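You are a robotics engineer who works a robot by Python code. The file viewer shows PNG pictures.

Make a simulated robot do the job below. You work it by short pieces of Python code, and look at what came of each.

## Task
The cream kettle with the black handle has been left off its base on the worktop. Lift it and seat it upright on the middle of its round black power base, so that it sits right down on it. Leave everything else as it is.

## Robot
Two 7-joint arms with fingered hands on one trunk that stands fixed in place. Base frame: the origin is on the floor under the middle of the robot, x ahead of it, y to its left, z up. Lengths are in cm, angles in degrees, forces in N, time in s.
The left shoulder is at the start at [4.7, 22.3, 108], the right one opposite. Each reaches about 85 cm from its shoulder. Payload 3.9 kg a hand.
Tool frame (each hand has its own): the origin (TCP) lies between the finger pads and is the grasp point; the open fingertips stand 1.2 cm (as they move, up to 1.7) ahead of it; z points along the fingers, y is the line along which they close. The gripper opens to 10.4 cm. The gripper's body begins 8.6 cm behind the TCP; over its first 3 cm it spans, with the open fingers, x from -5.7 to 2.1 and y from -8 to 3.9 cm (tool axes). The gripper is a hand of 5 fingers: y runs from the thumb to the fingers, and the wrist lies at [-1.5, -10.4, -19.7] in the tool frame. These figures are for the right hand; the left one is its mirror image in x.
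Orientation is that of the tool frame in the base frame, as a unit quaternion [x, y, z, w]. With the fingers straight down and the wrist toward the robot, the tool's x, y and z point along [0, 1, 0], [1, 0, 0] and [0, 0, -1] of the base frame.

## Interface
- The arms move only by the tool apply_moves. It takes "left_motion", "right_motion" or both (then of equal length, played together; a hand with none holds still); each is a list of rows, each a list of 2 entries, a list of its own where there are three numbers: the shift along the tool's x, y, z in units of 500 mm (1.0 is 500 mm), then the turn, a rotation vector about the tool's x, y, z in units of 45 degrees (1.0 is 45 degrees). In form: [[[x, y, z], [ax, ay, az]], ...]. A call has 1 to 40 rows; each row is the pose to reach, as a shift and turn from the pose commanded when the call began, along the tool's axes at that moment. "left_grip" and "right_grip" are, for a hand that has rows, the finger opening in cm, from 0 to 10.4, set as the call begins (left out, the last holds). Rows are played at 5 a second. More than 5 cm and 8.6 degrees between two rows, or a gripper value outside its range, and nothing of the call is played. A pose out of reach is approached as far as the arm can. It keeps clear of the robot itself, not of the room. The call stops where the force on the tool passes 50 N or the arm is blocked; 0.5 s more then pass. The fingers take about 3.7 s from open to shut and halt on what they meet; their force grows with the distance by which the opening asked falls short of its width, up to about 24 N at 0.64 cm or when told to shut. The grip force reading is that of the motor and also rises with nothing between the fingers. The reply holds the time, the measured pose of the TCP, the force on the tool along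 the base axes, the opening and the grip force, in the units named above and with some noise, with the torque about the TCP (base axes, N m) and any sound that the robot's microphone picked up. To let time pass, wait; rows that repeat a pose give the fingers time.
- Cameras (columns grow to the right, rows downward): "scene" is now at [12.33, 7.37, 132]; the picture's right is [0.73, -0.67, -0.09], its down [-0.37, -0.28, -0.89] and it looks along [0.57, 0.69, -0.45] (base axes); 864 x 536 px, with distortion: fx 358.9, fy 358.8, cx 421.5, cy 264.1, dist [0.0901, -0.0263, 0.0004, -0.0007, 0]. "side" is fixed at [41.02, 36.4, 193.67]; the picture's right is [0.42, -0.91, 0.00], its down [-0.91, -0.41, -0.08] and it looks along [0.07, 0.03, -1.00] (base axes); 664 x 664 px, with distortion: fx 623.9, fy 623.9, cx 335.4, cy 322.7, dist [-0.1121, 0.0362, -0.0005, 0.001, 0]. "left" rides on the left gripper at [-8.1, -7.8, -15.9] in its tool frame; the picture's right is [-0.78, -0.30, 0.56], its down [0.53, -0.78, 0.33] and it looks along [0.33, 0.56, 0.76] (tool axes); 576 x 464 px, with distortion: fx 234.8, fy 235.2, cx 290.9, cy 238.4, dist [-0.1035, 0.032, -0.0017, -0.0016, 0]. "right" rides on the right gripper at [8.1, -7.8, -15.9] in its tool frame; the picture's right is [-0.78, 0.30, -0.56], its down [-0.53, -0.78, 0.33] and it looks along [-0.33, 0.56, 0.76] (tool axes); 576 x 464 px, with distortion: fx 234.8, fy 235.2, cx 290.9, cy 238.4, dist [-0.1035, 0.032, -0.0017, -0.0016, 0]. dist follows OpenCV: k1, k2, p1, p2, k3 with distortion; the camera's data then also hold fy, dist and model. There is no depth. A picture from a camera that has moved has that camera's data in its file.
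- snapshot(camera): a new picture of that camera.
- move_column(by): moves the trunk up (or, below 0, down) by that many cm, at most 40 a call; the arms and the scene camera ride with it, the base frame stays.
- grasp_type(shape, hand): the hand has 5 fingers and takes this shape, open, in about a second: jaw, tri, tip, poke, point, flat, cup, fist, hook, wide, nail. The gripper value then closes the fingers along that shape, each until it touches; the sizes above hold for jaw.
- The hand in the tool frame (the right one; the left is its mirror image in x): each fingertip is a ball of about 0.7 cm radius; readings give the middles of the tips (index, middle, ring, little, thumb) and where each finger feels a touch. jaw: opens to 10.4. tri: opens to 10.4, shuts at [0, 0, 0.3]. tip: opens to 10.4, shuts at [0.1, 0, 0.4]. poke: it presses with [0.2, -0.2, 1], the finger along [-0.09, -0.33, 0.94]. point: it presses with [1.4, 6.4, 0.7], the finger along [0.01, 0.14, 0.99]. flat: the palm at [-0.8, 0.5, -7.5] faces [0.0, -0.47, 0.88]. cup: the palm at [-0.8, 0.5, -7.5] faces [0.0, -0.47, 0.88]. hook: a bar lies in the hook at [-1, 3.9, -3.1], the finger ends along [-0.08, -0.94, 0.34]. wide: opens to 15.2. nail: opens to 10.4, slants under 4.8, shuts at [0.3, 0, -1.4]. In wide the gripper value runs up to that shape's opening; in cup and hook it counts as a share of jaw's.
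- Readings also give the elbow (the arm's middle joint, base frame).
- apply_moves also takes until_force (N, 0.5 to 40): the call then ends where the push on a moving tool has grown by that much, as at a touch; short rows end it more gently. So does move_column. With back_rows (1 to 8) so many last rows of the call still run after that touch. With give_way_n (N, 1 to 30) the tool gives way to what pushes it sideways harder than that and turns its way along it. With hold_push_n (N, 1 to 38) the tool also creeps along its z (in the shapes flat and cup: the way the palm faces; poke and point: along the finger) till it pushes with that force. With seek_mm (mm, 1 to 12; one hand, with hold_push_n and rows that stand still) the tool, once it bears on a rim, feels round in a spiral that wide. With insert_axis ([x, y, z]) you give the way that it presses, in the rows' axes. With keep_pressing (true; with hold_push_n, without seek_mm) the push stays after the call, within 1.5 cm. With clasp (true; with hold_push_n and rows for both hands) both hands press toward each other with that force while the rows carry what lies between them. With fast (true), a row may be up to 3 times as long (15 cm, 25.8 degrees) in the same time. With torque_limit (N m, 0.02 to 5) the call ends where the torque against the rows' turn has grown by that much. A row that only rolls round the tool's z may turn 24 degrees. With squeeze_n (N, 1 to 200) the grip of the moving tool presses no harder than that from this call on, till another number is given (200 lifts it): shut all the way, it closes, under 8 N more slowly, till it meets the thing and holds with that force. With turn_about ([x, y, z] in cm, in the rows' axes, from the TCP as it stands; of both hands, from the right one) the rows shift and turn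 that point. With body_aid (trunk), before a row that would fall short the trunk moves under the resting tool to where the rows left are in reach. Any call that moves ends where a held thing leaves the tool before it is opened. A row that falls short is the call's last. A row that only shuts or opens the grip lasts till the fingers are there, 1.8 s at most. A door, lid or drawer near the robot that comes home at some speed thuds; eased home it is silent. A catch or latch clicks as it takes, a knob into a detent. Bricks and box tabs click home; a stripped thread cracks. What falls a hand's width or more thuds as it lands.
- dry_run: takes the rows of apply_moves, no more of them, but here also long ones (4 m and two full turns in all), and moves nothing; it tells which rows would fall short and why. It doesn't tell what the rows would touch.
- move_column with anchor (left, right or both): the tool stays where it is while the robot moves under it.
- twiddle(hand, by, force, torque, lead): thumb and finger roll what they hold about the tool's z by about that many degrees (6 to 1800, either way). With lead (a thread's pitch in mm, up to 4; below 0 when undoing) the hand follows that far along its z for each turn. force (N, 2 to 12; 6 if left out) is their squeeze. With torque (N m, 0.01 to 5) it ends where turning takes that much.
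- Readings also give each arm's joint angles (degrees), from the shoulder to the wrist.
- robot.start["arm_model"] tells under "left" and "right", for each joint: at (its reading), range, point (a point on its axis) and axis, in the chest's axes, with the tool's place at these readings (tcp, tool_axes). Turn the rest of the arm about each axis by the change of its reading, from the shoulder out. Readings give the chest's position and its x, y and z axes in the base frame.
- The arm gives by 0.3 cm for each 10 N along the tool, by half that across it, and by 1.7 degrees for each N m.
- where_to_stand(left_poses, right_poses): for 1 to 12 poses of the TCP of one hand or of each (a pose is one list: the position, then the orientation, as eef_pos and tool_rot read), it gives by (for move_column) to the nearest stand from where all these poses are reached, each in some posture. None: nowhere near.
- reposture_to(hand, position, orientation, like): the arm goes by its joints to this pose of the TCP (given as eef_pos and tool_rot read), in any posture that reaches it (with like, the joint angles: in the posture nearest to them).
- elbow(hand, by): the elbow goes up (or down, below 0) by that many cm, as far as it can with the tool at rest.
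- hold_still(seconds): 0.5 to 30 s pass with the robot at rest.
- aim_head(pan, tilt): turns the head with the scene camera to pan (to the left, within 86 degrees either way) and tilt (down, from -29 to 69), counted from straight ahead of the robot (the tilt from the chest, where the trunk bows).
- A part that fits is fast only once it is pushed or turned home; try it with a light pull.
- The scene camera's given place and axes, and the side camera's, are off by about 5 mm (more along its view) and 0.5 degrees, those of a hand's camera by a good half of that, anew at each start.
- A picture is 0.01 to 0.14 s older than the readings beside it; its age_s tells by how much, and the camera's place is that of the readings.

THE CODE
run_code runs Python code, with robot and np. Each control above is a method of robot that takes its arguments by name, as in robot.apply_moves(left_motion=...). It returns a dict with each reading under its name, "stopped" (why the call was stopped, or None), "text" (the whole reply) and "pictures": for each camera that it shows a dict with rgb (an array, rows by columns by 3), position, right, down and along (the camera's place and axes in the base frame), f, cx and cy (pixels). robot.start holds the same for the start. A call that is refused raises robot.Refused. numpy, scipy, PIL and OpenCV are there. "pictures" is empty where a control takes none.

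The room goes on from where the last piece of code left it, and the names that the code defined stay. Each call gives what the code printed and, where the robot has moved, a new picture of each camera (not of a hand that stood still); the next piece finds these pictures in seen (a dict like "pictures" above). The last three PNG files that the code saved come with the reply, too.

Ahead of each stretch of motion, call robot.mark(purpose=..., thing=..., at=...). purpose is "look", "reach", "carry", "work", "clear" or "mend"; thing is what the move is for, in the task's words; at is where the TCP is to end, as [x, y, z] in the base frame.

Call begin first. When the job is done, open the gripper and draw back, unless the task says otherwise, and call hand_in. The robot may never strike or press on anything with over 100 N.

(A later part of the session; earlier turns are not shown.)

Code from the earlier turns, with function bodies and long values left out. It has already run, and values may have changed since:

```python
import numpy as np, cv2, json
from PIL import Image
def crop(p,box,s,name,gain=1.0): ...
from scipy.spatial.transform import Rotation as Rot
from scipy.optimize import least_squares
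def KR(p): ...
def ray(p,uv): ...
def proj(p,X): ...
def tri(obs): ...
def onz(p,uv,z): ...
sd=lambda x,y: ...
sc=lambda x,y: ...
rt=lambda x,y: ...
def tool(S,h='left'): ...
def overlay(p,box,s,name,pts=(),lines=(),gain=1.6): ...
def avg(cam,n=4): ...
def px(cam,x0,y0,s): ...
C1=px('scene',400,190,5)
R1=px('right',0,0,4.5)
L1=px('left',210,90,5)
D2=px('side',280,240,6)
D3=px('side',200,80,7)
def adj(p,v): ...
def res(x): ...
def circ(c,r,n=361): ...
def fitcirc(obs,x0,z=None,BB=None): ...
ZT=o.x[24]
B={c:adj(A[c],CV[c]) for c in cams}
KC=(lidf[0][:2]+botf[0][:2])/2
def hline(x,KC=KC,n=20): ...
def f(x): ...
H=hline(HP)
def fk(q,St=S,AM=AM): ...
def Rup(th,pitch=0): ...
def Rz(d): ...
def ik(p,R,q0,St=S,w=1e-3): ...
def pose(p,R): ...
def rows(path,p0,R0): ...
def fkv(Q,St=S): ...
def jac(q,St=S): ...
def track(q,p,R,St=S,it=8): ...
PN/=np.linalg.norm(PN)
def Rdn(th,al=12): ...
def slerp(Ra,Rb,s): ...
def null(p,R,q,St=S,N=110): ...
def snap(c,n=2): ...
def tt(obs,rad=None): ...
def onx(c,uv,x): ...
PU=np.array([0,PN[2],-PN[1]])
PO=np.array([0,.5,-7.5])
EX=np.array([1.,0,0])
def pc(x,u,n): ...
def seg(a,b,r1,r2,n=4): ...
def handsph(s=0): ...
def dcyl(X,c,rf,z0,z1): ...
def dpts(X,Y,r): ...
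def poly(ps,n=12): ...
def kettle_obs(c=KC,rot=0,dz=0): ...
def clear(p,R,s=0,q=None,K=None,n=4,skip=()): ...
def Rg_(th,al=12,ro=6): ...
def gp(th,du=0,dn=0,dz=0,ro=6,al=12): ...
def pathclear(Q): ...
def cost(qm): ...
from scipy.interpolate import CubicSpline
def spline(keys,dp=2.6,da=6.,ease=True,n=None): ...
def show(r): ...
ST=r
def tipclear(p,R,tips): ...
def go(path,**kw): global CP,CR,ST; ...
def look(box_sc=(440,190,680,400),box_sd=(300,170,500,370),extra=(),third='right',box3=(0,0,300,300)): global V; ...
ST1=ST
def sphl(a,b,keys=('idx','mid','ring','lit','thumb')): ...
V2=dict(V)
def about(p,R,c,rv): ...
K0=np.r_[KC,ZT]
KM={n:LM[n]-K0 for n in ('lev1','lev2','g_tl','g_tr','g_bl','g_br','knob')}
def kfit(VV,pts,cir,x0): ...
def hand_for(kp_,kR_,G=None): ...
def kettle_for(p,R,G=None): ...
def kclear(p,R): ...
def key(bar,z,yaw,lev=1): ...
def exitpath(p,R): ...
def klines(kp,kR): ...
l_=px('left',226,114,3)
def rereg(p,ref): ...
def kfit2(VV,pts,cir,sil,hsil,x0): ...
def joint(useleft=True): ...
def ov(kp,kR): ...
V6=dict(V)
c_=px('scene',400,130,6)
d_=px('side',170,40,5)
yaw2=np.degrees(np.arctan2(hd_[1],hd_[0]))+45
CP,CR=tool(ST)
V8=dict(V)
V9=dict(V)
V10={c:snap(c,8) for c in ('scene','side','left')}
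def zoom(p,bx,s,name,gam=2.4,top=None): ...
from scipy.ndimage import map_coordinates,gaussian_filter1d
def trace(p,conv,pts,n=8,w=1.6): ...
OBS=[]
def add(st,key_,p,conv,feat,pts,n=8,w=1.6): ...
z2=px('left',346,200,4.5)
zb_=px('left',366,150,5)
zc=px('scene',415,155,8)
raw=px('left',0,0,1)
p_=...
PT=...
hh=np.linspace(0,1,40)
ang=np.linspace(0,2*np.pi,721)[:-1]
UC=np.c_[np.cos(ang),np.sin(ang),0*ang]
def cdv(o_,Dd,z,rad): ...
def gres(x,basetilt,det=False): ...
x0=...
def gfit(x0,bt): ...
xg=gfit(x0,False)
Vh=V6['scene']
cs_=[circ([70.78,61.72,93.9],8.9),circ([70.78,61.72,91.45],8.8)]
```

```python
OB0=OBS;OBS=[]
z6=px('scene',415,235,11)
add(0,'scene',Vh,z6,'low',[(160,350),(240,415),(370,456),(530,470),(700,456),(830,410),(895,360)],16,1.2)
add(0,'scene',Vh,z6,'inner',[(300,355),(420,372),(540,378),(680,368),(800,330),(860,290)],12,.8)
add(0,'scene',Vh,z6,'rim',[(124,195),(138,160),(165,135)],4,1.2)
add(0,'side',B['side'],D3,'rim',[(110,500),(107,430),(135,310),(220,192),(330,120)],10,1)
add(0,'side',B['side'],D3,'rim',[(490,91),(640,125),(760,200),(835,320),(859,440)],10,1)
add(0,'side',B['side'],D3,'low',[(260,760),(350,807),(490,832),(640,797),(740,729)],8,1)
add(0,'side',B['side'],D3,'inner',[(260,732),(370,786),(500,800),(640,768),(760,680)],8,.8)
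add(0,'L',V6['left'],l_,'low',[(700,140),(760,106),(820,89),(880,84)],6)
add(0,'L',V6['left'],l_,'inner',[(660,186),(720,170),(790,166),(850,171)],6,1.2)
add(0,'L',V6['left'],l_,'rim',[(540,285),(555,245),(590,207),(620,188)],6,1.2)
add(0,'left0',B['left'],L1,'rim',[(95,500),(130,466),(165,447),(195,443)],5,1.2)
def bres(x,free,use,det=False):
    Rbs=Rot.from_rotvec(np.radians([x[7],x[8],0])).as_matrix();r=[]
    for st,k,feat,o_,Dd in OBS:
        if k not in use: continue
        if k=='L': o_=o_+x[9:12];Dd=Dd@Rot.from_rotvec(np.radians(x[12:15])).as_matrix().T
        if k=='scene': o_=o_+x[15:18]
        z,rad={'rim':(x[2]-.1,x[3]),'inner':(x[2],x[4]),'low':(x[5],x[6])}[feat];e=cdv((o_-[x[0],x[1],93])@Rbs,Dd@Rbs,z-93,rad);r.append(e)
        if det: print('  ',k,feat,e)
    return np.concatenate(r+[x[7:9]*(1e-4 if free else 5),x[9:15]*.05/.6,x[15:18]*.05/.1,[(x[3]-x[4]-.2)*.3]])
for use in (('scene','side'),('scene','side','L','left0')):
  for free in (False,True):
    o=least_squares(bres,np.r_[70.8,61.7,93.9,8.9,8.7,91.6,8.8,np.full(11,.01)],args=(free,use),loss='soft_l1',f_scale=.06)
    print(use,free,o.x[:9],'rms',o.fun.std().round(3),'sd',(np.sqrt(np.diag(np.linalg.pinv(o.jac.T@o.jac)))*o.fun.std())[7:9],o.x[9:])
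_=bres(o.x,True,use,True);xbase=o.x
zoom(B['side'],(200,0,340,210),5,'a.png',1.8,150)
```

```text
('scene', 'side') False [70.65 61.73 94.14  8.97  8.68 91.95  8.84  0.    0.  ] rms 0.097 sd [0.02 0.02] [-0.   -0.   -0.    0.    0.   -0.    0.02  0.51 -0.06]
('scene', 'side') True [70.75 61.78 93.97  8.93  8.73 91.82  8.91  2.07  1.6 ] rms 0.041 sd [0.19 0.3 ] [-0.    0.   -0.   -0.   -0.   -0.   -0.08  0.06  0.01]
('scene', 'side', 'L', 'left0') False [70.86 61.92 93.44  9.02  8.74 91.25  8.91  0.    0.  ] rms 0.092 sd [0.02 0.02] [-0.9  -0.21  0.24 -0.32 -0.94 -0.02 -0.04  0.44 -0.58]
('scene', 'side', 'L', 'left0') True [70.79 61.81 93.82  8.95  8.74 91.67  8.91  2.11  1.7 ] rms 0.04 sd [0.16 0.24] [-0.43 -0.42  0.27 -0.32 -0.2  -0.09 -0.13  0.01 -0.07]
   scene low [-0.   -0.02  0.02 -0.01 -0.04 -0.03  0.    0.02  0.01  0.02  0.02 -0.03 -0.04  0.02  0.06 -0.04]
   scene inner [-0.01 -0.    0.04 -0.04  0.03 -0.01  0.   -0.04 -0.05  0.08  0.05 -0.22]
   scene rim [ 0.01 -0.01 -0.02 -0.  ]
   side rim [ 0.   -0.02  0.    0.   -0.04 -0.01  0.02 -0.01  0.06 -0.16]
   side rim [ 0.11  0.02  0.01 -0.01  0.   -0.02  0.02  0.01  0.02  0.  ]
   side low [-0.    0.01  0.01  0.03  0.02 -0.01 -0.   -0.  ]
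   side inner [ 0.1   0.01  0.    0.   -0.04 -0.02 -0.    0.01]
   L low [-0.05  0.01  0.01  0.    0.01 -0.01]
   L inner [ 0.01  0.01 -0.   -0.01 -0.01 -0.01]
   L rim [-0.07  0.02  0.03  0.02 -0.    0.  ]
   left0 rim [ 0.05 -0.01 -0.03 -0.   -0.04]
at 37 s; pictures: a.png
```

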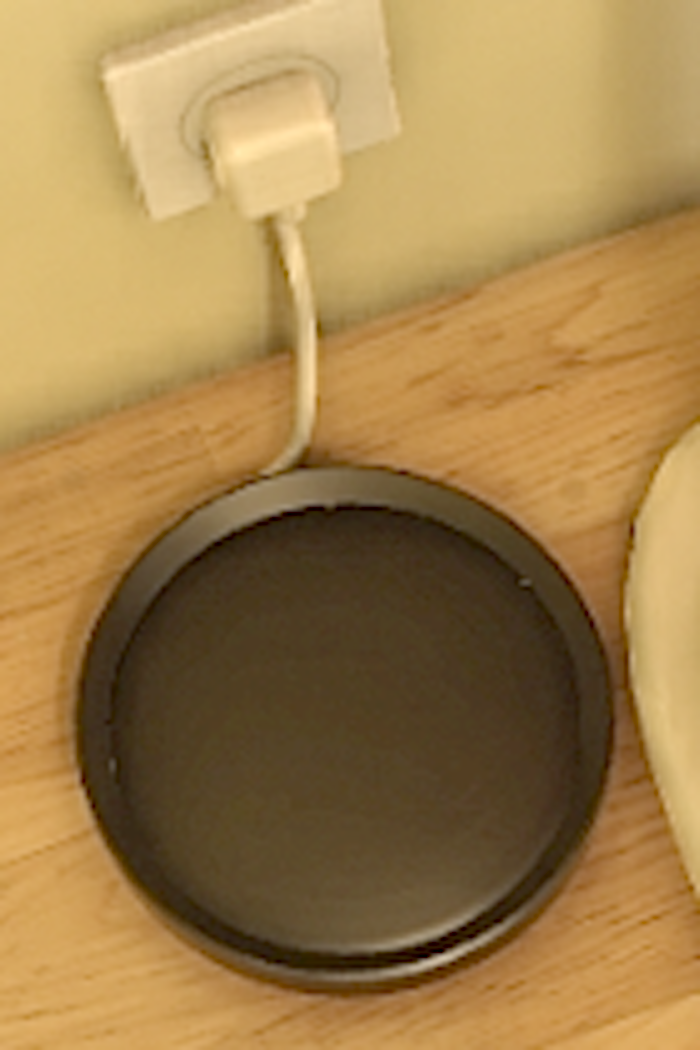

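```python
BC=xbase[:2].copy()
c=CP+CR@pc(.8,1,1.5)
pth=[]
for s in (.2,.5,.8,1,1,1):
    a,b=about(CP,CR,c,np.array([1.6,.4,0])*s);pth.append((a+s*np.array([.05,.62,-.15]),b))
robot.mark(purpose='mend',thing='the cream kettle with the black handle',at=[float(v) for v in pth[-1][0]])
r=go(pth,until_force=12)
V={c:snap(c,4) for c in ('scene','side','left')}
V['scene']=rereg(V['scene'],B['scene'])
RT_=Rot.from_rotvec(np.radians([2.6,.6,0])).as_matrix()@Rz(yaw2)
ov(np.r_[BC,93.2],RT_)
```

```text
stopped None
clock: 38.1
left_eef_pos: [73.08, 51.07, 100.85]
left_tool_rot: [0.821, -0.055, 0.559, -0.102]
left_wrist_force: [0.7, -3.1, -0.9]
left_mean force: [0.78, -3.16, -1.66]
left_wrist_torque: [-0.1, 0.17, 0.08]
left_grip_width: 0.23
left_finger_force: 23.5
left_shape: hook
left_fingertips: [[-0.72, -0.65, -4.91], [0.91, -1.26, -6.32], [2.68, -1.7, -7.1], [4.34, -0.71, -5.63], [-5.26, 4.77, -4.42]]
left_touch: [[-1.06, 2.1, -5.11], [1.01, -0.75, -6.2], [2.78, -1.22, -6.9], [4.16, -0.6, -6.02], [-3.72, 1.77, -5.6]]
left_joint angles: [96.3, 48.6, -71.0, 28.1, 130.4, -62.9, -154.3]
left_elbow: [27.7, 45.48, 108.22]
left joints allow a turn about the tool's z of: [50.0, -360.0]
chest position: [1.01, 0.21, 108.48]
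chest axes: [[0.9914, -0.0004, -0.1312], [0.0002, 1.0, -0.0017], [0.1312, 0.0016, 0.9914]]
err [-0.12 -0.06  0.24] [-0.07 -0.3  -0.09]
shift [-0.21 -0.04 -0.06 -0.06 -0.02 -0.01  1.22  0.02 -0.16 -0.16 -0.35 -0.15 -0.08 -0.04 33.08 39.57 -0.3  -0.13  0.15  0.12]
at 38 s; pictures: scene, left, side, a.png, b.png, c.png
```

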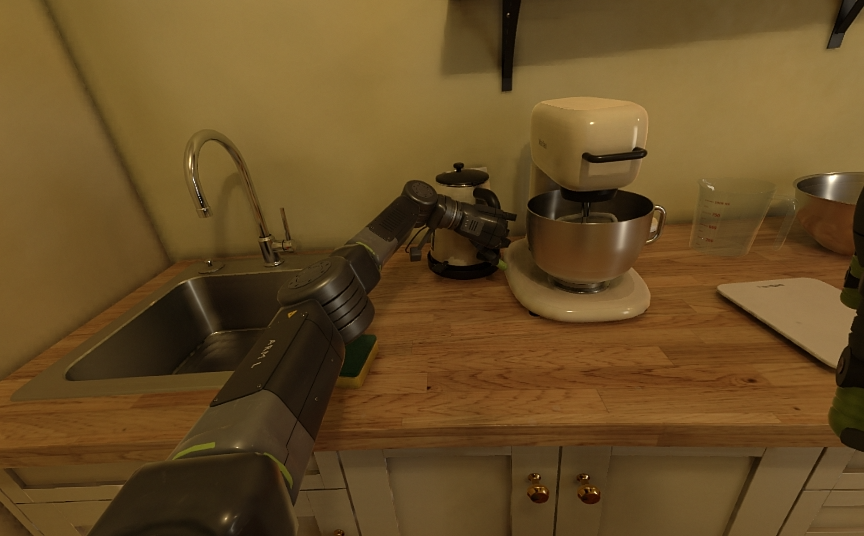

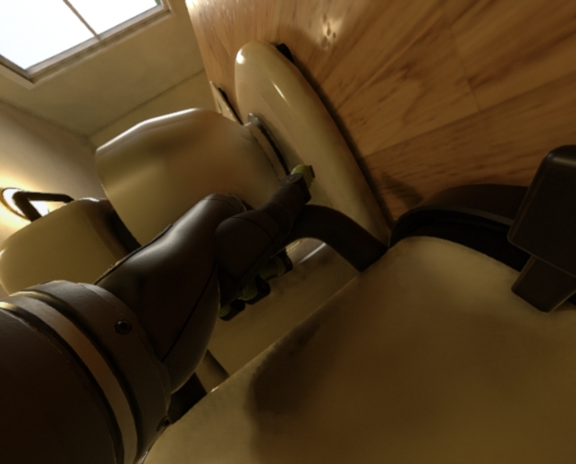

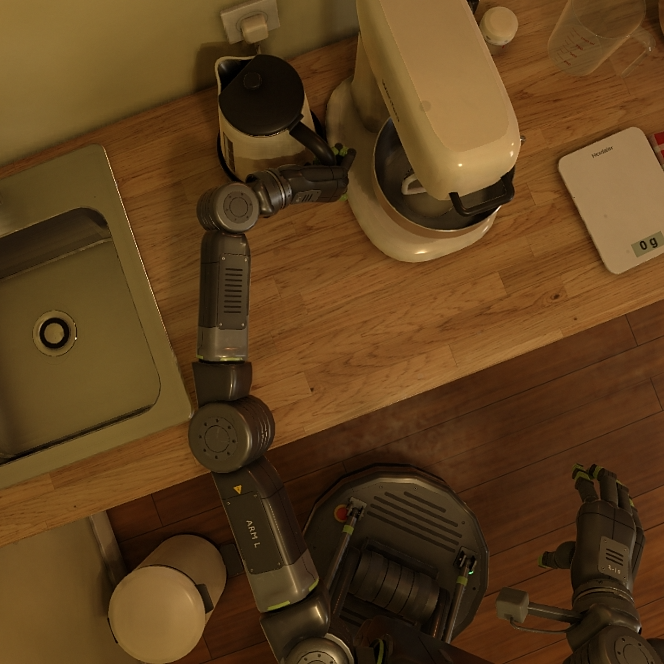

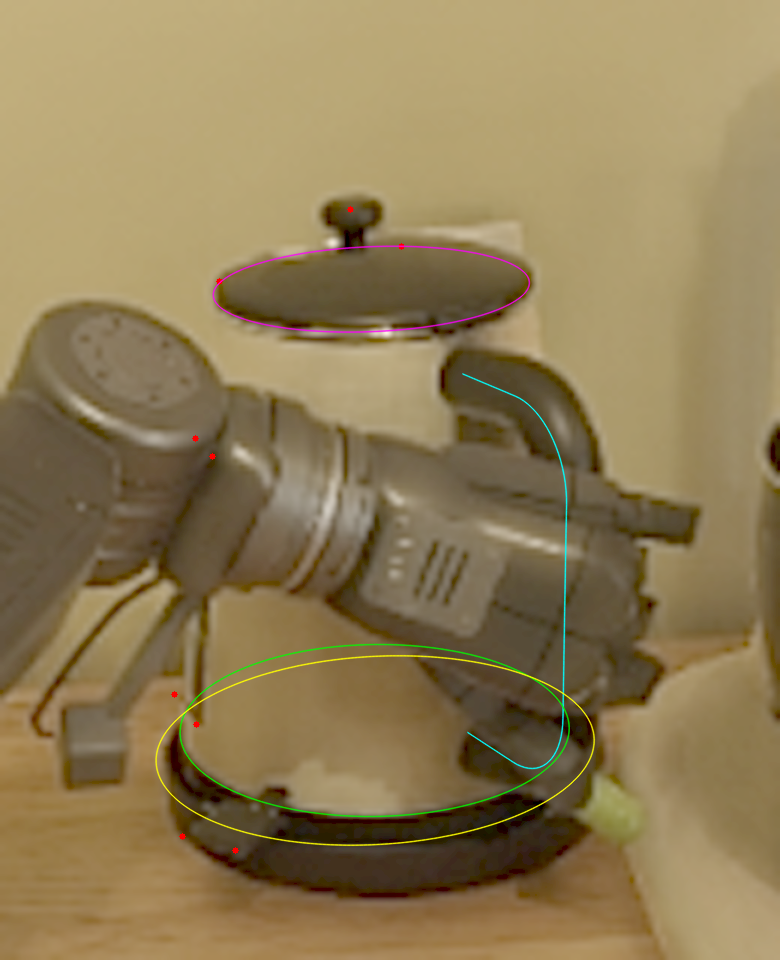

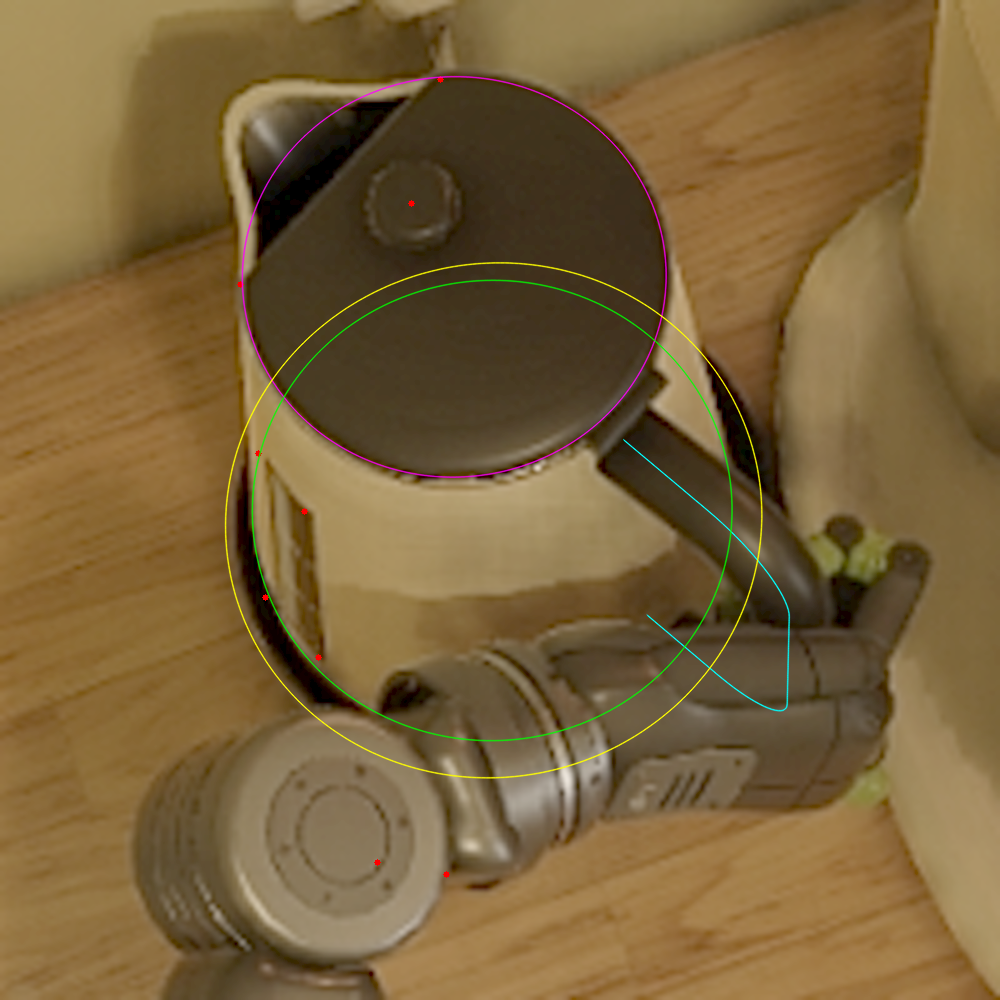

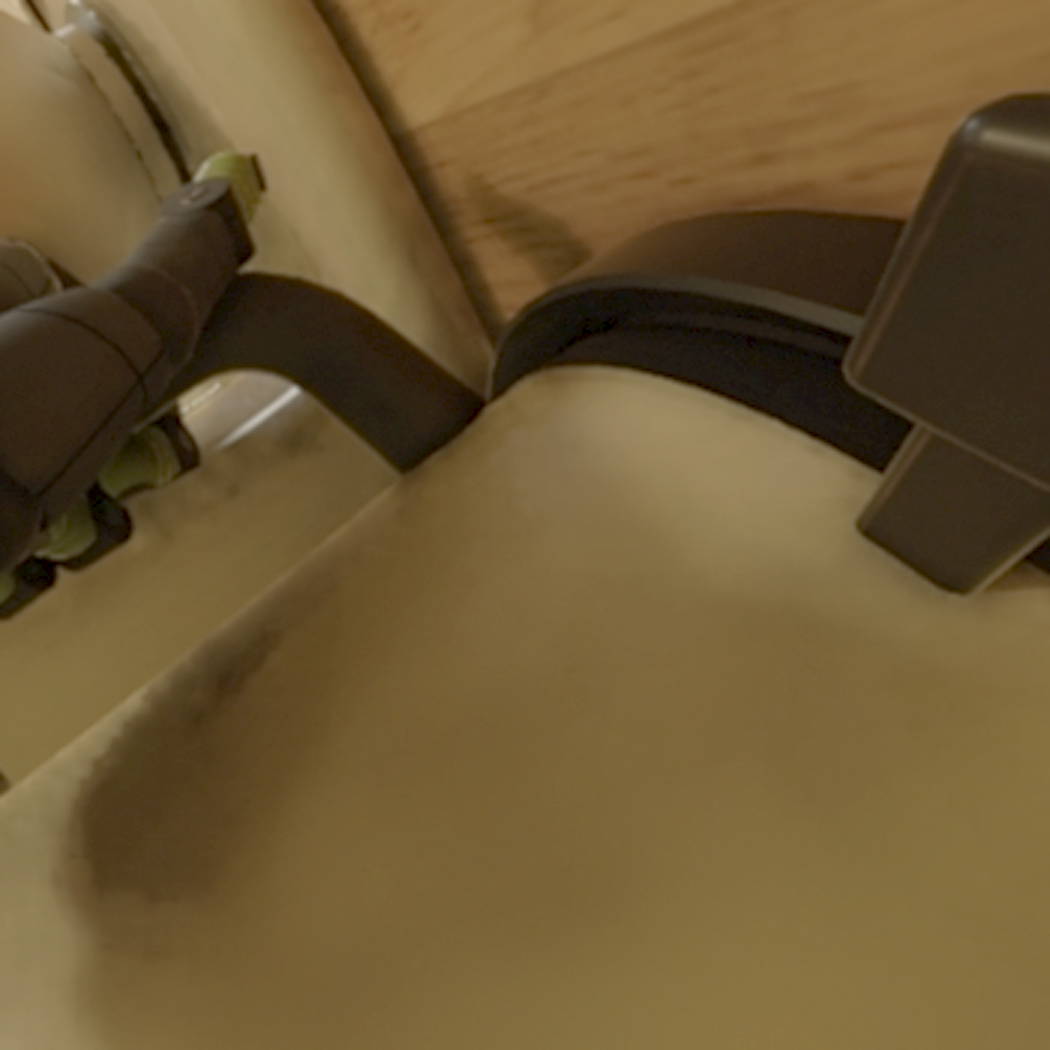

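```python
V11=dict(V);ST11=ST
CP,CR=tool(ST);OFF=np.array([-.35,-.45,.1])
kp=np.r_[BC,93.2];kR=RT_@Rz(.8)
Tk=lambda X:(X-kp)@kR+K0
KO2={k:(lambda X,f=f:f(Tk(X))) for k,f in kettle_obs().items()}
n=CR@PN;n[2]=0;n/=np.linalg.norm(n);u=np.array([n[1],-n[0],0]);print(n,u)
c=CP+CR@pc(.8,1,1.5)
def ek(dn,du,dz,yw=0):
    a,b=about(CP,CR,c,np.array([0,0,yw]));return a+dn*n+du*u+[0,0,dz],b
k1=ek(-.45,-.5,.15)
ex=spline([k1,ek(-2.4,-.8,.35),ek(-4.4,-2.0,.8),ek(-7,-5,2.5,3),ek(-12,-10,7,10),ek(-16,-12.5,10,14)],dp=1.5)
OT=np.array(ST1['left_fingertips'])
q=np.array(ST['left_joint angles'])
for a,b in [k1]+ex:
    q=track(q,a,b,ST)
    print(a.round(1),q.round(),(KO2['handle'](a+OFF+OT@b.T)-.75).round(1),clear(a+OFF,b,0,q,K=KO2,n=4))
print(robot.dry_run(left_motion=rows([k1]+ex,CP,CR))['text'])
```

```text
[0.83 0.56 0.  ] [ 0.56 -0.83  0.  ]
[ 72.4  51.2 101. ] [  96.   51.  -71.   32.  131.  -62. -153.] [1.6 2.8 2.9 2.  1.7] [(0.1, 'bowl', 'ring'), (0.3, 'handle', 'palm'), (1.8, 'mixbase', 'thumb'), (3.3, 'body', 'wrist')]
[ 72.  51. 101.] [  95.   53.  -71.   36.  130.  -61. -151.] [1.4 2.6 2.6 1.7 2.1] [(0.0, 'bowl', 'ring'), (0.8, 'handle', 'palm'), (1.9, 'mixbase', 'thumb'), (3.8, 'body', 'wrist')]
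[ 71.1  50.5 101.1] [  94.   56.  -71.   43.  130.  -58. -149.] [1.2 2.3 2.3 1.4 2.8] [(0.1, 'bowl', 'ring'), (1.0, 'handle', 'idx'), (2.2, 'mixbase', 'thumb'), (4.8, 'body', 'wrist')]
[ 69.7  50.2 101.3] [  93.   60.  -72.   49.  130.  -56. -146.] [1.2 2.  1.8 1.1 3.9] [(0.5, 'bowl', 'ring'), (1.0, 'handle', 'idx'), (2.8, 'mixbase', 'thumb'), (5.1, 'top', 'thumb')]
[ 68.3  50.2 101.7] [  93.   64.  -72.   55.  130.  -55. -144.] [1.4 1.8 1.5 1.2 4.8] [(1.2, 'bowl', 'ring'), (1.4, 'handle', 'idx'), (3.8, 'mixbase', 'thumb'), (5.4, 'top', 'thumb')]
[ 66.9  50.5 102.1] [  93.   67.  -72.   59.  129.  -54. -142.] [2.  1.8 1.5 1.6 5.7] [(1.5, 'handle', 'lit'), (2.2, 'bowl', 'ring'), (5.0, 'mixbase', 'thumb'), (5.8, 'top', 'thumb')]
[ 65.7  51.  102.7] [  93.   70.  -72.   63.  129.  -53. -139.] [2.7 2.2 1.9 2.2 6.6] [(1.9, 'handle', 'ring'), (3.1, 'bowl', 'ring'), (6.2, 'mixbase', 'thumb'), (6.4, 'top', 'thumb')]
[ 64.5  51.5 103.3] [  94.   72.  -73.   66.  128.  -52. -137.] [3.6 2.8 2.5 3.1 7.5] [(2.5, 'handle', 'ring'), (4.1, 'bowl', 'ring'), (7.0, 'top', 'thumb'), (7.5, 'mixbase', 'thumb')]
[ 63.3  51.9 104. ] [  95.   75.  -73.   69.  126.  -51. -134.] [4.5 3.6 3.3 4.1 8.5] [(3.3, 'handle', 'ring'), (5.1, 'bowl', 'ring'), (7.7, 'top', 'thumb'), (8.4, 'body', 'mid')]
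[ 62.1  52.4 104.7] [  96.   77.  -73.   72.  125.  -51. -132.] [5.6 4.5 4.3 5.2 9.5] [(4.3, 'handle', 'ring'), (6.1, 'bowl', 'ring'), (8.5, 'top', 'thumb'), (8.7, 'body', 'mid')]
[ 60.9  52.7 105.5] [  96.   79.  -73.   75.  124.  -50. -129.] [ 6.7  5.6  5.4  6.4 10.5] [(5.3, 'handle', 'ring'), (7.1, 'bowl', 'ring'), (9.2, 'body', 'mid'), (9.2, 'top', 'thumb')]
[ 59.7  53.  106.2] [  97.   81.  -73.   78.  122.  -50. -126.] [ 7.8  6.7  6.5  7.6 11.6] [(6.4, 'handle', 'ring'), (8.0, 'bowl', 'ring'), (9.8, 'body', 'mid'), (10.0, 'top', 'thumb')]
[ 58.5  53.2 107. ] [  98.   83.  -73.   81.  120.  -50. -123.] [ 9.   7.8  7.7  8.9 12.7] [(7.6, 'handle', 'ring'), (9.0, 'bowl', 'ring'), (10.4, 'body', 'ring'), (10.7, 'top', 'thumb')]
[ 57.3  53.4 107.8] [  99.   85.  -73.   83.  119.  -51. -120.] [10.1  8.9  8.9 10.2 13.8] [(8.8, 'handle', 'ring'), (9.9, 'bowl', 'ring'), (11.2, 'body', 'mid'), (11.5, 'top', 'thumb')]
[ 56.1  53.5 108.6] [ 100.   87.  -72.   86.  117.  -51. -118.] [11.3 10.1 10.2 11.5 14.9] [(10.1, 'handle', 'mid'), (10.9, 'bowl', 'ring'), (11.7, 'top', 'upper'), (12.1, 'body', 'mid')]
[ 54.9  53.5 109.3] [ 101.   89.  -72.   88.  115.  -52. -115.] [12.5 11.3 11.5 12.9 16.1] [(11.3, 'handle', 'mid'), (11.8, 'top', 'upper'), (11.9, 'bowl', 'ring'), (13.0, 'sponge', 'cam')]
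[ 53.6  53.5 110.1] [ 102.   90.  -71.   90.  114.  -52. -112.] [13.7 12.6 12.8 14.2 17.2] [(11.8, 'top', 'upper'), (12.5, 'handle', 'mid'), (12.9, 'bowl', 'mid'), (13.7, 'sponge', 'cam')]
[ 52.8  53.5 110.6] [ 102.   92.  -70.   92.  113.  -53. -110.] [14.6 13.5 13.7 15.2 18.1] [(11.9, 'top', 'upper'), (13.4, 'handle', 'mid'), (13.6, 'bowl', 'mid'), (14.2, 'sponge', 'cam')]
[ 52.3  53.5 110.8] [ 103.   92.  -70.   93.  112.  -53. -109.] [15.  13.9 14.2 15.7 18.5] [(12.0, 'top', 'upper'), (13.9, 'handle', 'mid'), (14.0, 'bowl', 'mid'), (14.5, 'sponge', 'cam')]
every row is in reach
left fingertips at the last pose, as now bent (base frame): [[47.6, 53.1, 111.3], [46.8, 53.0, 113.4], [46.7, 53.0, 115.4], [48.9, 52.4, 116.1], [47.6, 48.4, 105.8]]
at 38 s; pictures: scene, side
```

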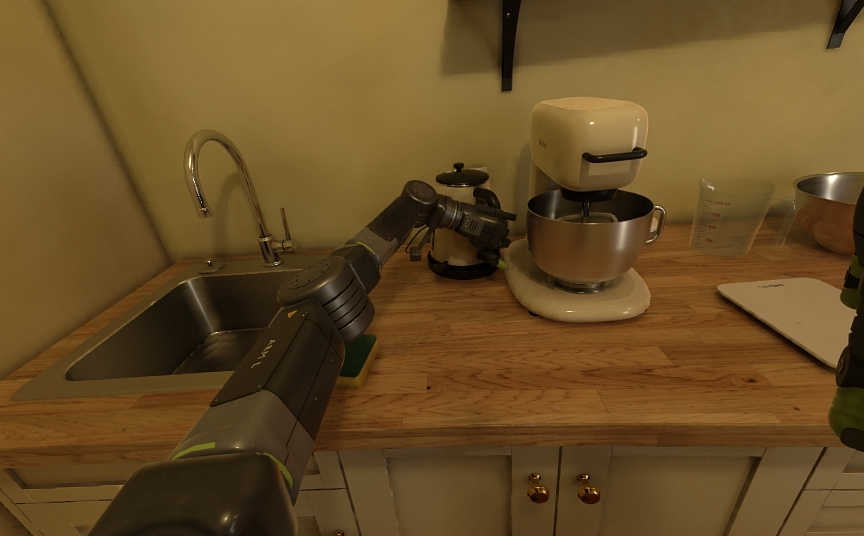

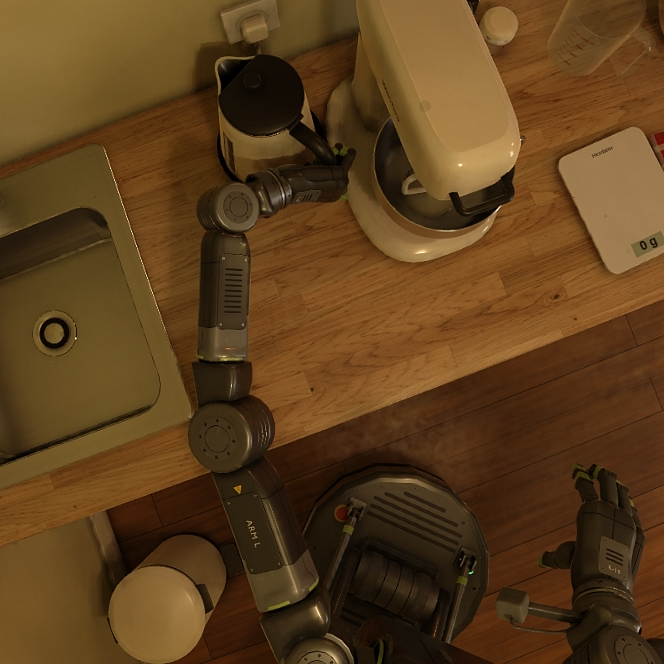

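```python
print([(s,clear(CP+OFF,CR,s,K={},n=1)) for s in (0,.2,.25,.35)])
robot.mark(purpose='clear',thing='the cream kettle with the black handle',at=[float(v) for v in ex[-1][0]])
r=go([(CP,CR)]*10,left_grip=7.8)
V={c:snap(c,4) for c in ('scene','side','left')}
V['scene']=rereg(V['scene'],B['scene'])
ov(np.r_[BC,93.2],RT_)
print((np.array(ST['left_fingertips'])-PO)@np.c_[EX,PU,PN])
```

```text
[(0, [(-0.3, 'bowl', 'ring')]), (0.2, [(0.3, 'bowl', 'ring')]), (0.25, [(0.4, 'bowl', 'ring')]), (0.35, [(0.8, 'bowl', 'ring')])]
stopped None
clock: 42.1
left_eef_pos: [73.1, 51.07, 100.62]
left_tool_rot: [0.819, -0.047, 0.564, -0.092]
left_wrist_force: [-1.1, -1.3, 1.3]
left_mean force: [-1.16, -0.42, -0.57]
left_wrist_torque: [-0.01, 0.0, 0.01]
left_grip_width: 2.98
left_finger_force: 0.1
left_shape: hook
left_fingertips: [[-0.66, 2.07, -2.32], [1.02, 2.37, -1.82], [2.79, 1.78, -2.25], [4.5, 0.98, -3.81], [-4.96, 4.74, -4.09]]
left_touch: [-, -, -, -, [-3.51, 1.94, -5.19]]
left_joint angles: [95.3, 48.7, -69.5, 27.6, 131.4, -63.0, -155.0]
left_elbow: [27.63, 45.63, 108.0]
left joints allow a turn about the tool's z of: [50.0, -360.0]
chest position: [0.96, 0.26, 108.48]
chest axes: [[0.9914, -0.0003, -0.1307], [0.0, 1.0, -0.0021], [0.1307, 0.0021, 0.9914]]
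err [ 0.02  0.   -0.23] [-1.46 -0.63  0.04]
shift [-0.16 -0.06  0.05 -0.05  0.23  0.01  2.94 -0.18 -0.13 -0.19 -0.23 -0.09  0.17 -0.08 31.07 41.47 -0.23 -0.13  0.15  0.02]
[[-0.66  3.83  3.83]
 [ 1.02  4.33  4.13]
 [ 2.79  3.6   4.03]
 [ 4.5   2.16  3.03]
 [-4.96  5.35  1.01]]
at 42 s; pictures: scene, left, side, a.png, b.png, c.png
```

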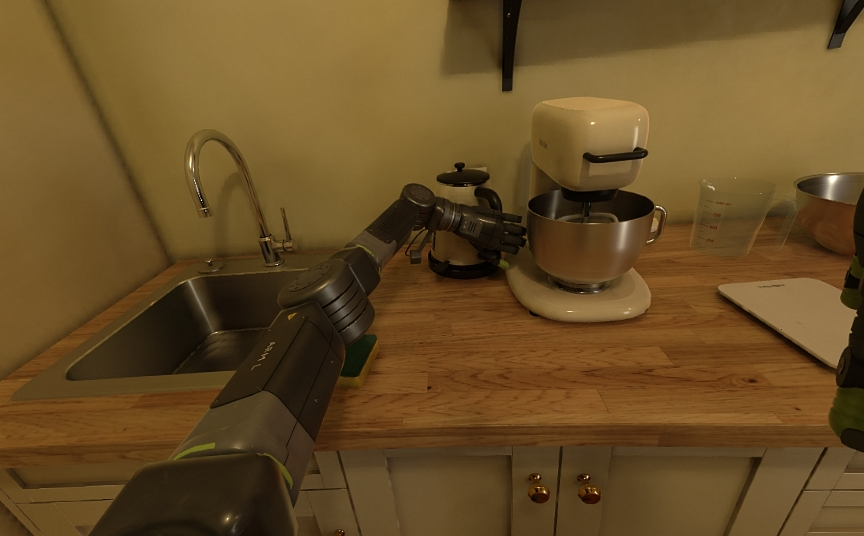

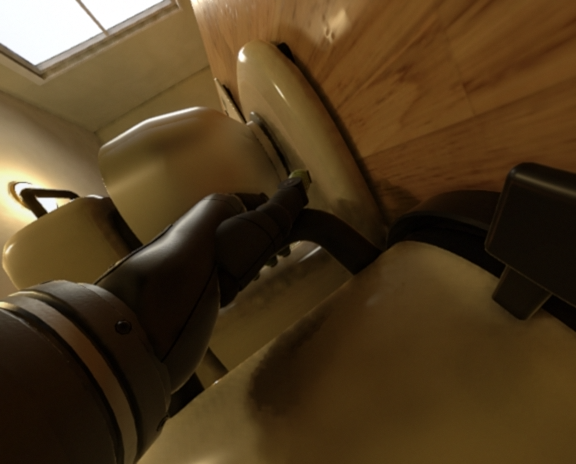

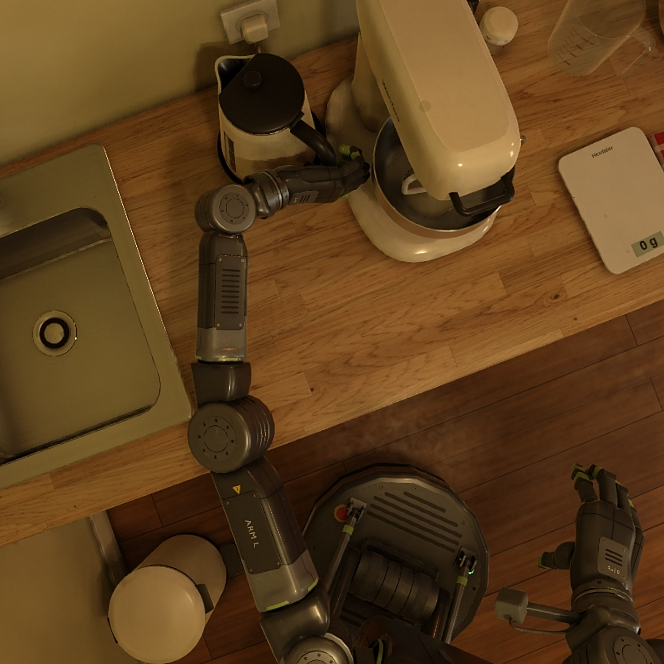

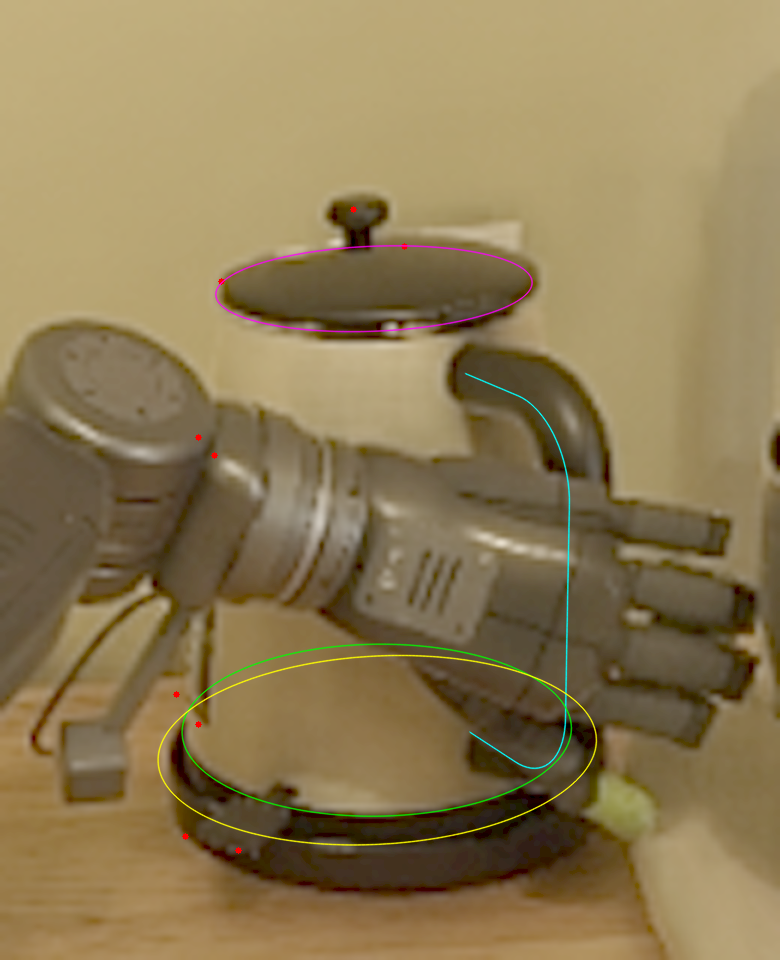

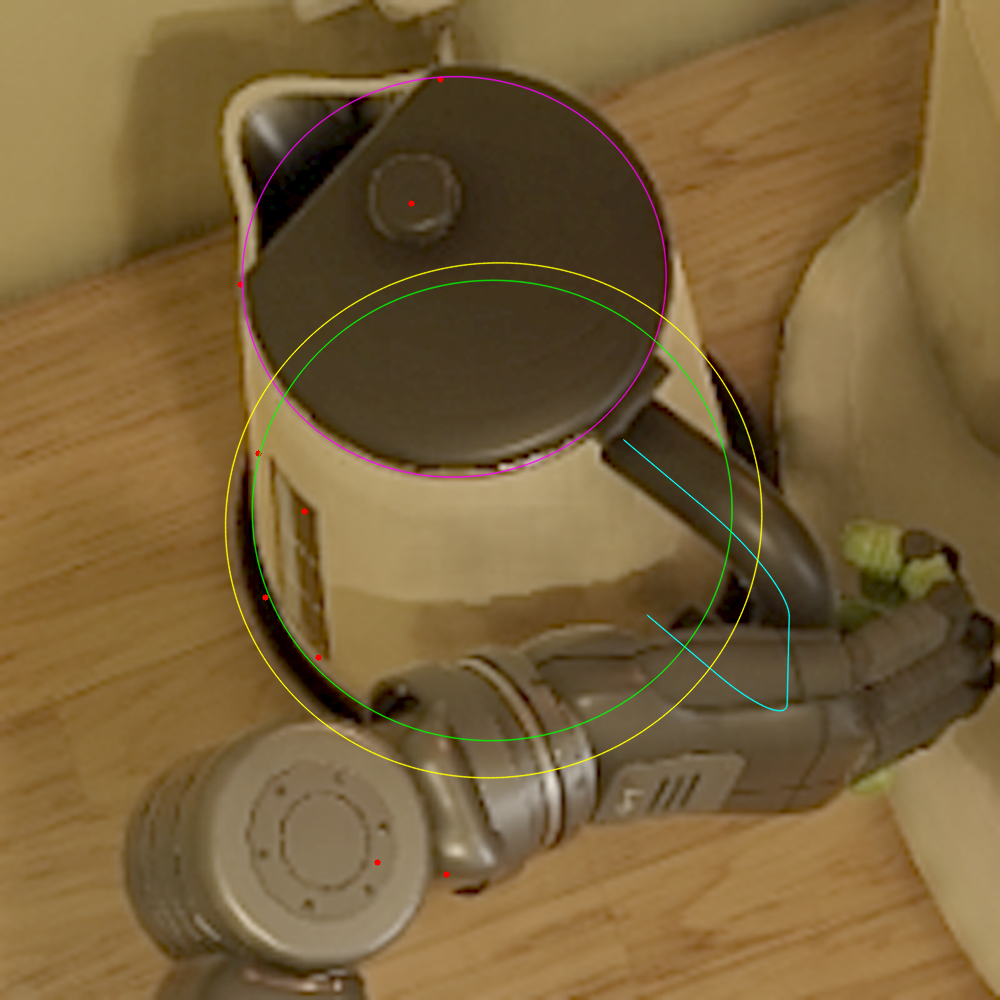

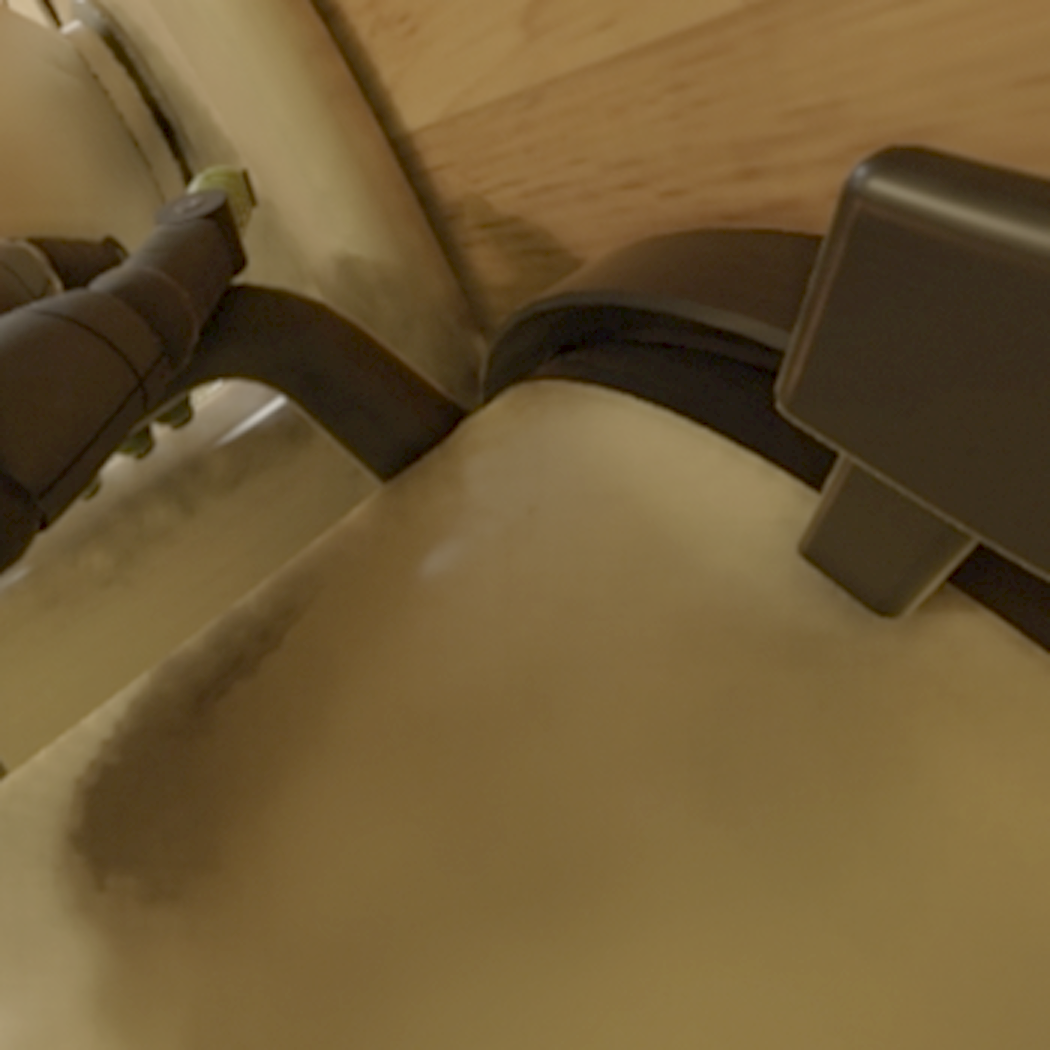

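```python
V12=dict(V);ST12=ST
CP,CR=tool(ST)
kp=np.r_[BC+[.1,-.05],93.2];kR=Rot.from_rotvec(np.radians([2.3,1.0,0])).as_matrix()@Rz(yaw2+2.3)
print('bar in palm',((kp+(H[[35,45,60,75,85]]-K0)@kR.T-CP-OFF)@CR-PO)@np.c_[EX,PU,PN],(np.array([-3.51,1.94,-5.19])-PO)@np.c_[EX,PU,PN])
c=CP+CR@pc(.8,1,1.5)
first=[ek(-.1,-.12,.03),ek(-.25,-.33,.08),ek(-.45,-.55,.12),ek(-.8,-.72,.18),ek(-1.35,-.85,.25)]
ex=first+spline([first[-1],ek(-2.5,-1.1,.4),ek(-4.4,-2.1,.9),ek(-7,-5,2.5,3),ek(-12,-10,7,10),ek(-16,-12.5,10,14)],dp=2.2)
T0=np.array(ST['left_fingertips'])
for i,(a,b) in enumerate(ex[:11]):
    f_=min(1,(i+1)/5);Tt=T0+(OT-T0)*f_
    print(a.round(1),(KO2['handle'](a+OFF+Tt@b.T)-.75).round(1),clear(a+OFF,b,.25*(1-f_),K=KO2,n=3))
print(len(ex),robot.dry_run(left_motion=rows(ex,CP,CR))['text'].split('\n')[0])
```

```text
bar in palm [[ 5.68 -0.67  1.02]
 [ 3.88  0.08  1.28]
 [ 1.1   1.07  1.85]
 [-1.68  2.05  2.43]
 [-3.52  2.52  2.98]] [-3.51  2.36  1.36]
[ 72.9  51.1 100.6] [0.7 1.9 2.  1.  1.9] [(0.2, 'handle', 'idx'), (0.4, 'bowl', 'ring'), (1.3, 'mixbase', 'thumb')]
[ 72.7  51.2 100.7] [0.7 1.9 1.9 1.  1.9] [(0.3, 'handle', 'idx'), (0.5, 'bowl', 'ring'), (1.5, 'mixbase', 'thumb')]
[ 72.4  51.3 100.7] [0.6 1.9 1.9 0.9 1.9] [(0.3, 'handle', 'idx'), (0.5, 'bowl', 'ring'), (1.6, 'mixbase', 'thumb')]
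[ 72.   51.2 100.8] [0.6 1.8 1.8 0.8 2.1] [(0.3, 'handle', 'idx'), (0.4, 'bowl', 'ring'), (1.7, 'mixbase', 'thumb')]
[ 71.5  51.  100.9] [0.7 1.9 1.8 0.8 2.5] [(0.4, 'bowl', 'ring'), (0.5, 'handle', 'idx'), (1.9, 'mixbase', 'thumb')]
[ 70.9  50.7 101. ] [0.7 1.7 1.6 0.7 3.1] [(0.5, 'bowl', 'ring'), (0.5, 'handle', 'idx'), (2.2, 'mixbase', 'thumb')]
[ 69.5  50.4 101.2] [1.  1.6 1.3 0.7 4.2] [(0.8, 'bowl', 'ring'), (0.9, 'handle', 'idx'), (2.8, 'mixbase', 'thumb')]
[ 67.6  50.4 101.7] [1.9 1.8 1.5 1.5 5.6] [(1.4, 'handle', 'lit'), (1.8, 'bowl', 'ring'), (4.3, 'mixbase', 'thumb')]
[ 65.8  50.9 102.4] [3.  2.4 2.1 2.5 6.9] [(2.2, 'handle', 'ring'), (3.1, 'bowl', 'ring'), (5.9, 'mixbase', 'thumb')]
[ 64.1  51.6 103.3] [4.3 3.4 3.1 3.8 8.1] [(3.1, 'handle', 'ring'), (4.5, 'bowl', 'ring'), (7.1, 'top', 'thumb')]
[ 62.5  52.2 104.2] [5.7 4.7 4.5 5.3 9.5] [(4.4, 'handle', 'ring'), (5.8, 'bowl', 'ring'), (8.0, 'top', 'thumb')]
18 every row is in reach
at 42 s; pictures: scene, side
```

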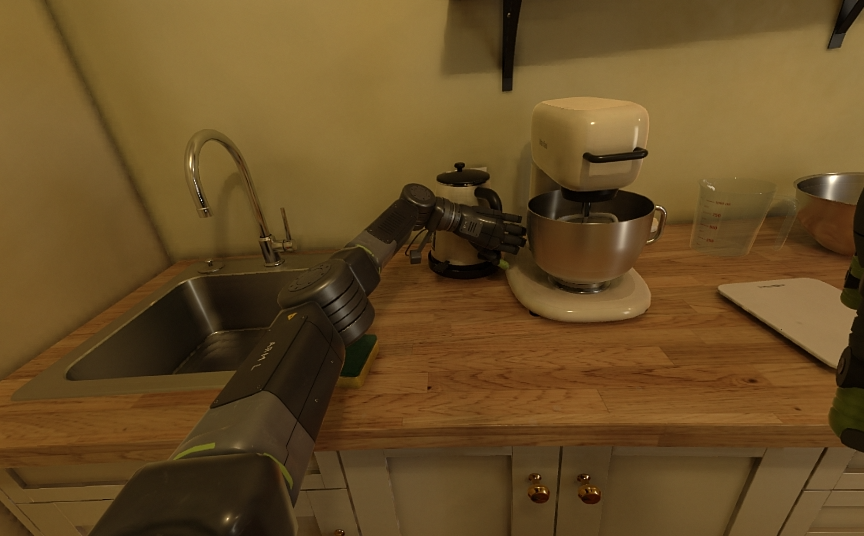

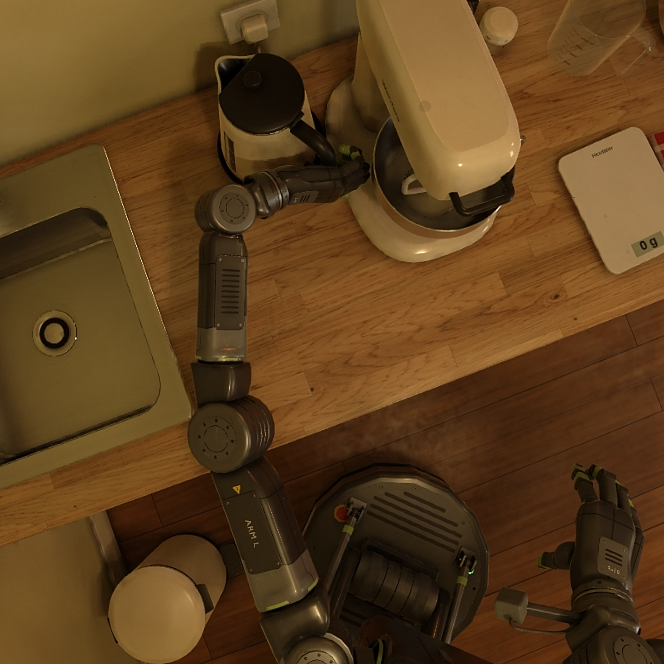

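```python
robot.mark(purpose='clear',thing='the cream kettle with the black handle',at=[float(v) for v in ex[-1][0]])
r=go(ex,left_grip=10.4)
V={c:snap(c,6) for c in ('scene','side','left')}
V['scene']=rereg(V['scene'],B['scene']);V13=dict(V)
zoom(V['scene'],(415,155,515,290),8,'a.png',2.0,170)
zoom(V['side'],(200,40,350,210),6,'b.png',1.8,170)
zoom(V['left'],(226,164,476,414),4,'c.png',1.9,150)
```

```text
stopped None
clock: 46.6
left_eef_pos: [52.36, 53.59, 110.37]
left_tool_rot: [0.818, 0.053, 0.549, -0.16]
left_wrist_force: [-0.2, 0.0, 0.1]
left_wrist_torque: [0.04, -0.01, 0.0]
left_grip_width: 3.99
left_finger_force: 0.1
left_shape: hook
left_fingertips: [[-0.79, 3.25, -1.63], [0.98, 3.61, -1.04], [2.78, 3.14, -1.71], [4.55, 2.08, -3.12], [-4.98, 4.86, -4.09]]
left_joint angles: [97.7, 92.7, -66.9, 93.2, 114.3, -50.4, -110.4]
left_elbow: [5.08, 55.01, 108.75]
left joints allow a turn about the tool's z of: [120.0, -120.0]
chest position: [0.81, 0.27, 108.39]
chest axes: [[0.9916, -0.0003, -0.1294], [0.0, 1.0, -0.0024], [0.1294, 0.0024, 0.9916]]
err [ 0.    0.05 -0.25] [ 0.02 -0.08 -0.02]
shift [ 0.03  0.    0.12 -0.05  0.29  0.08  0.81  0.05 -0.03 -0.1  -0.2  -0.06  0.01 -0.1  -0.17  0.37 -0.4   0.52  0.1  -0.06]
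at 47 s; pictures: scene, left, side, a.png, b.png, c.png
```

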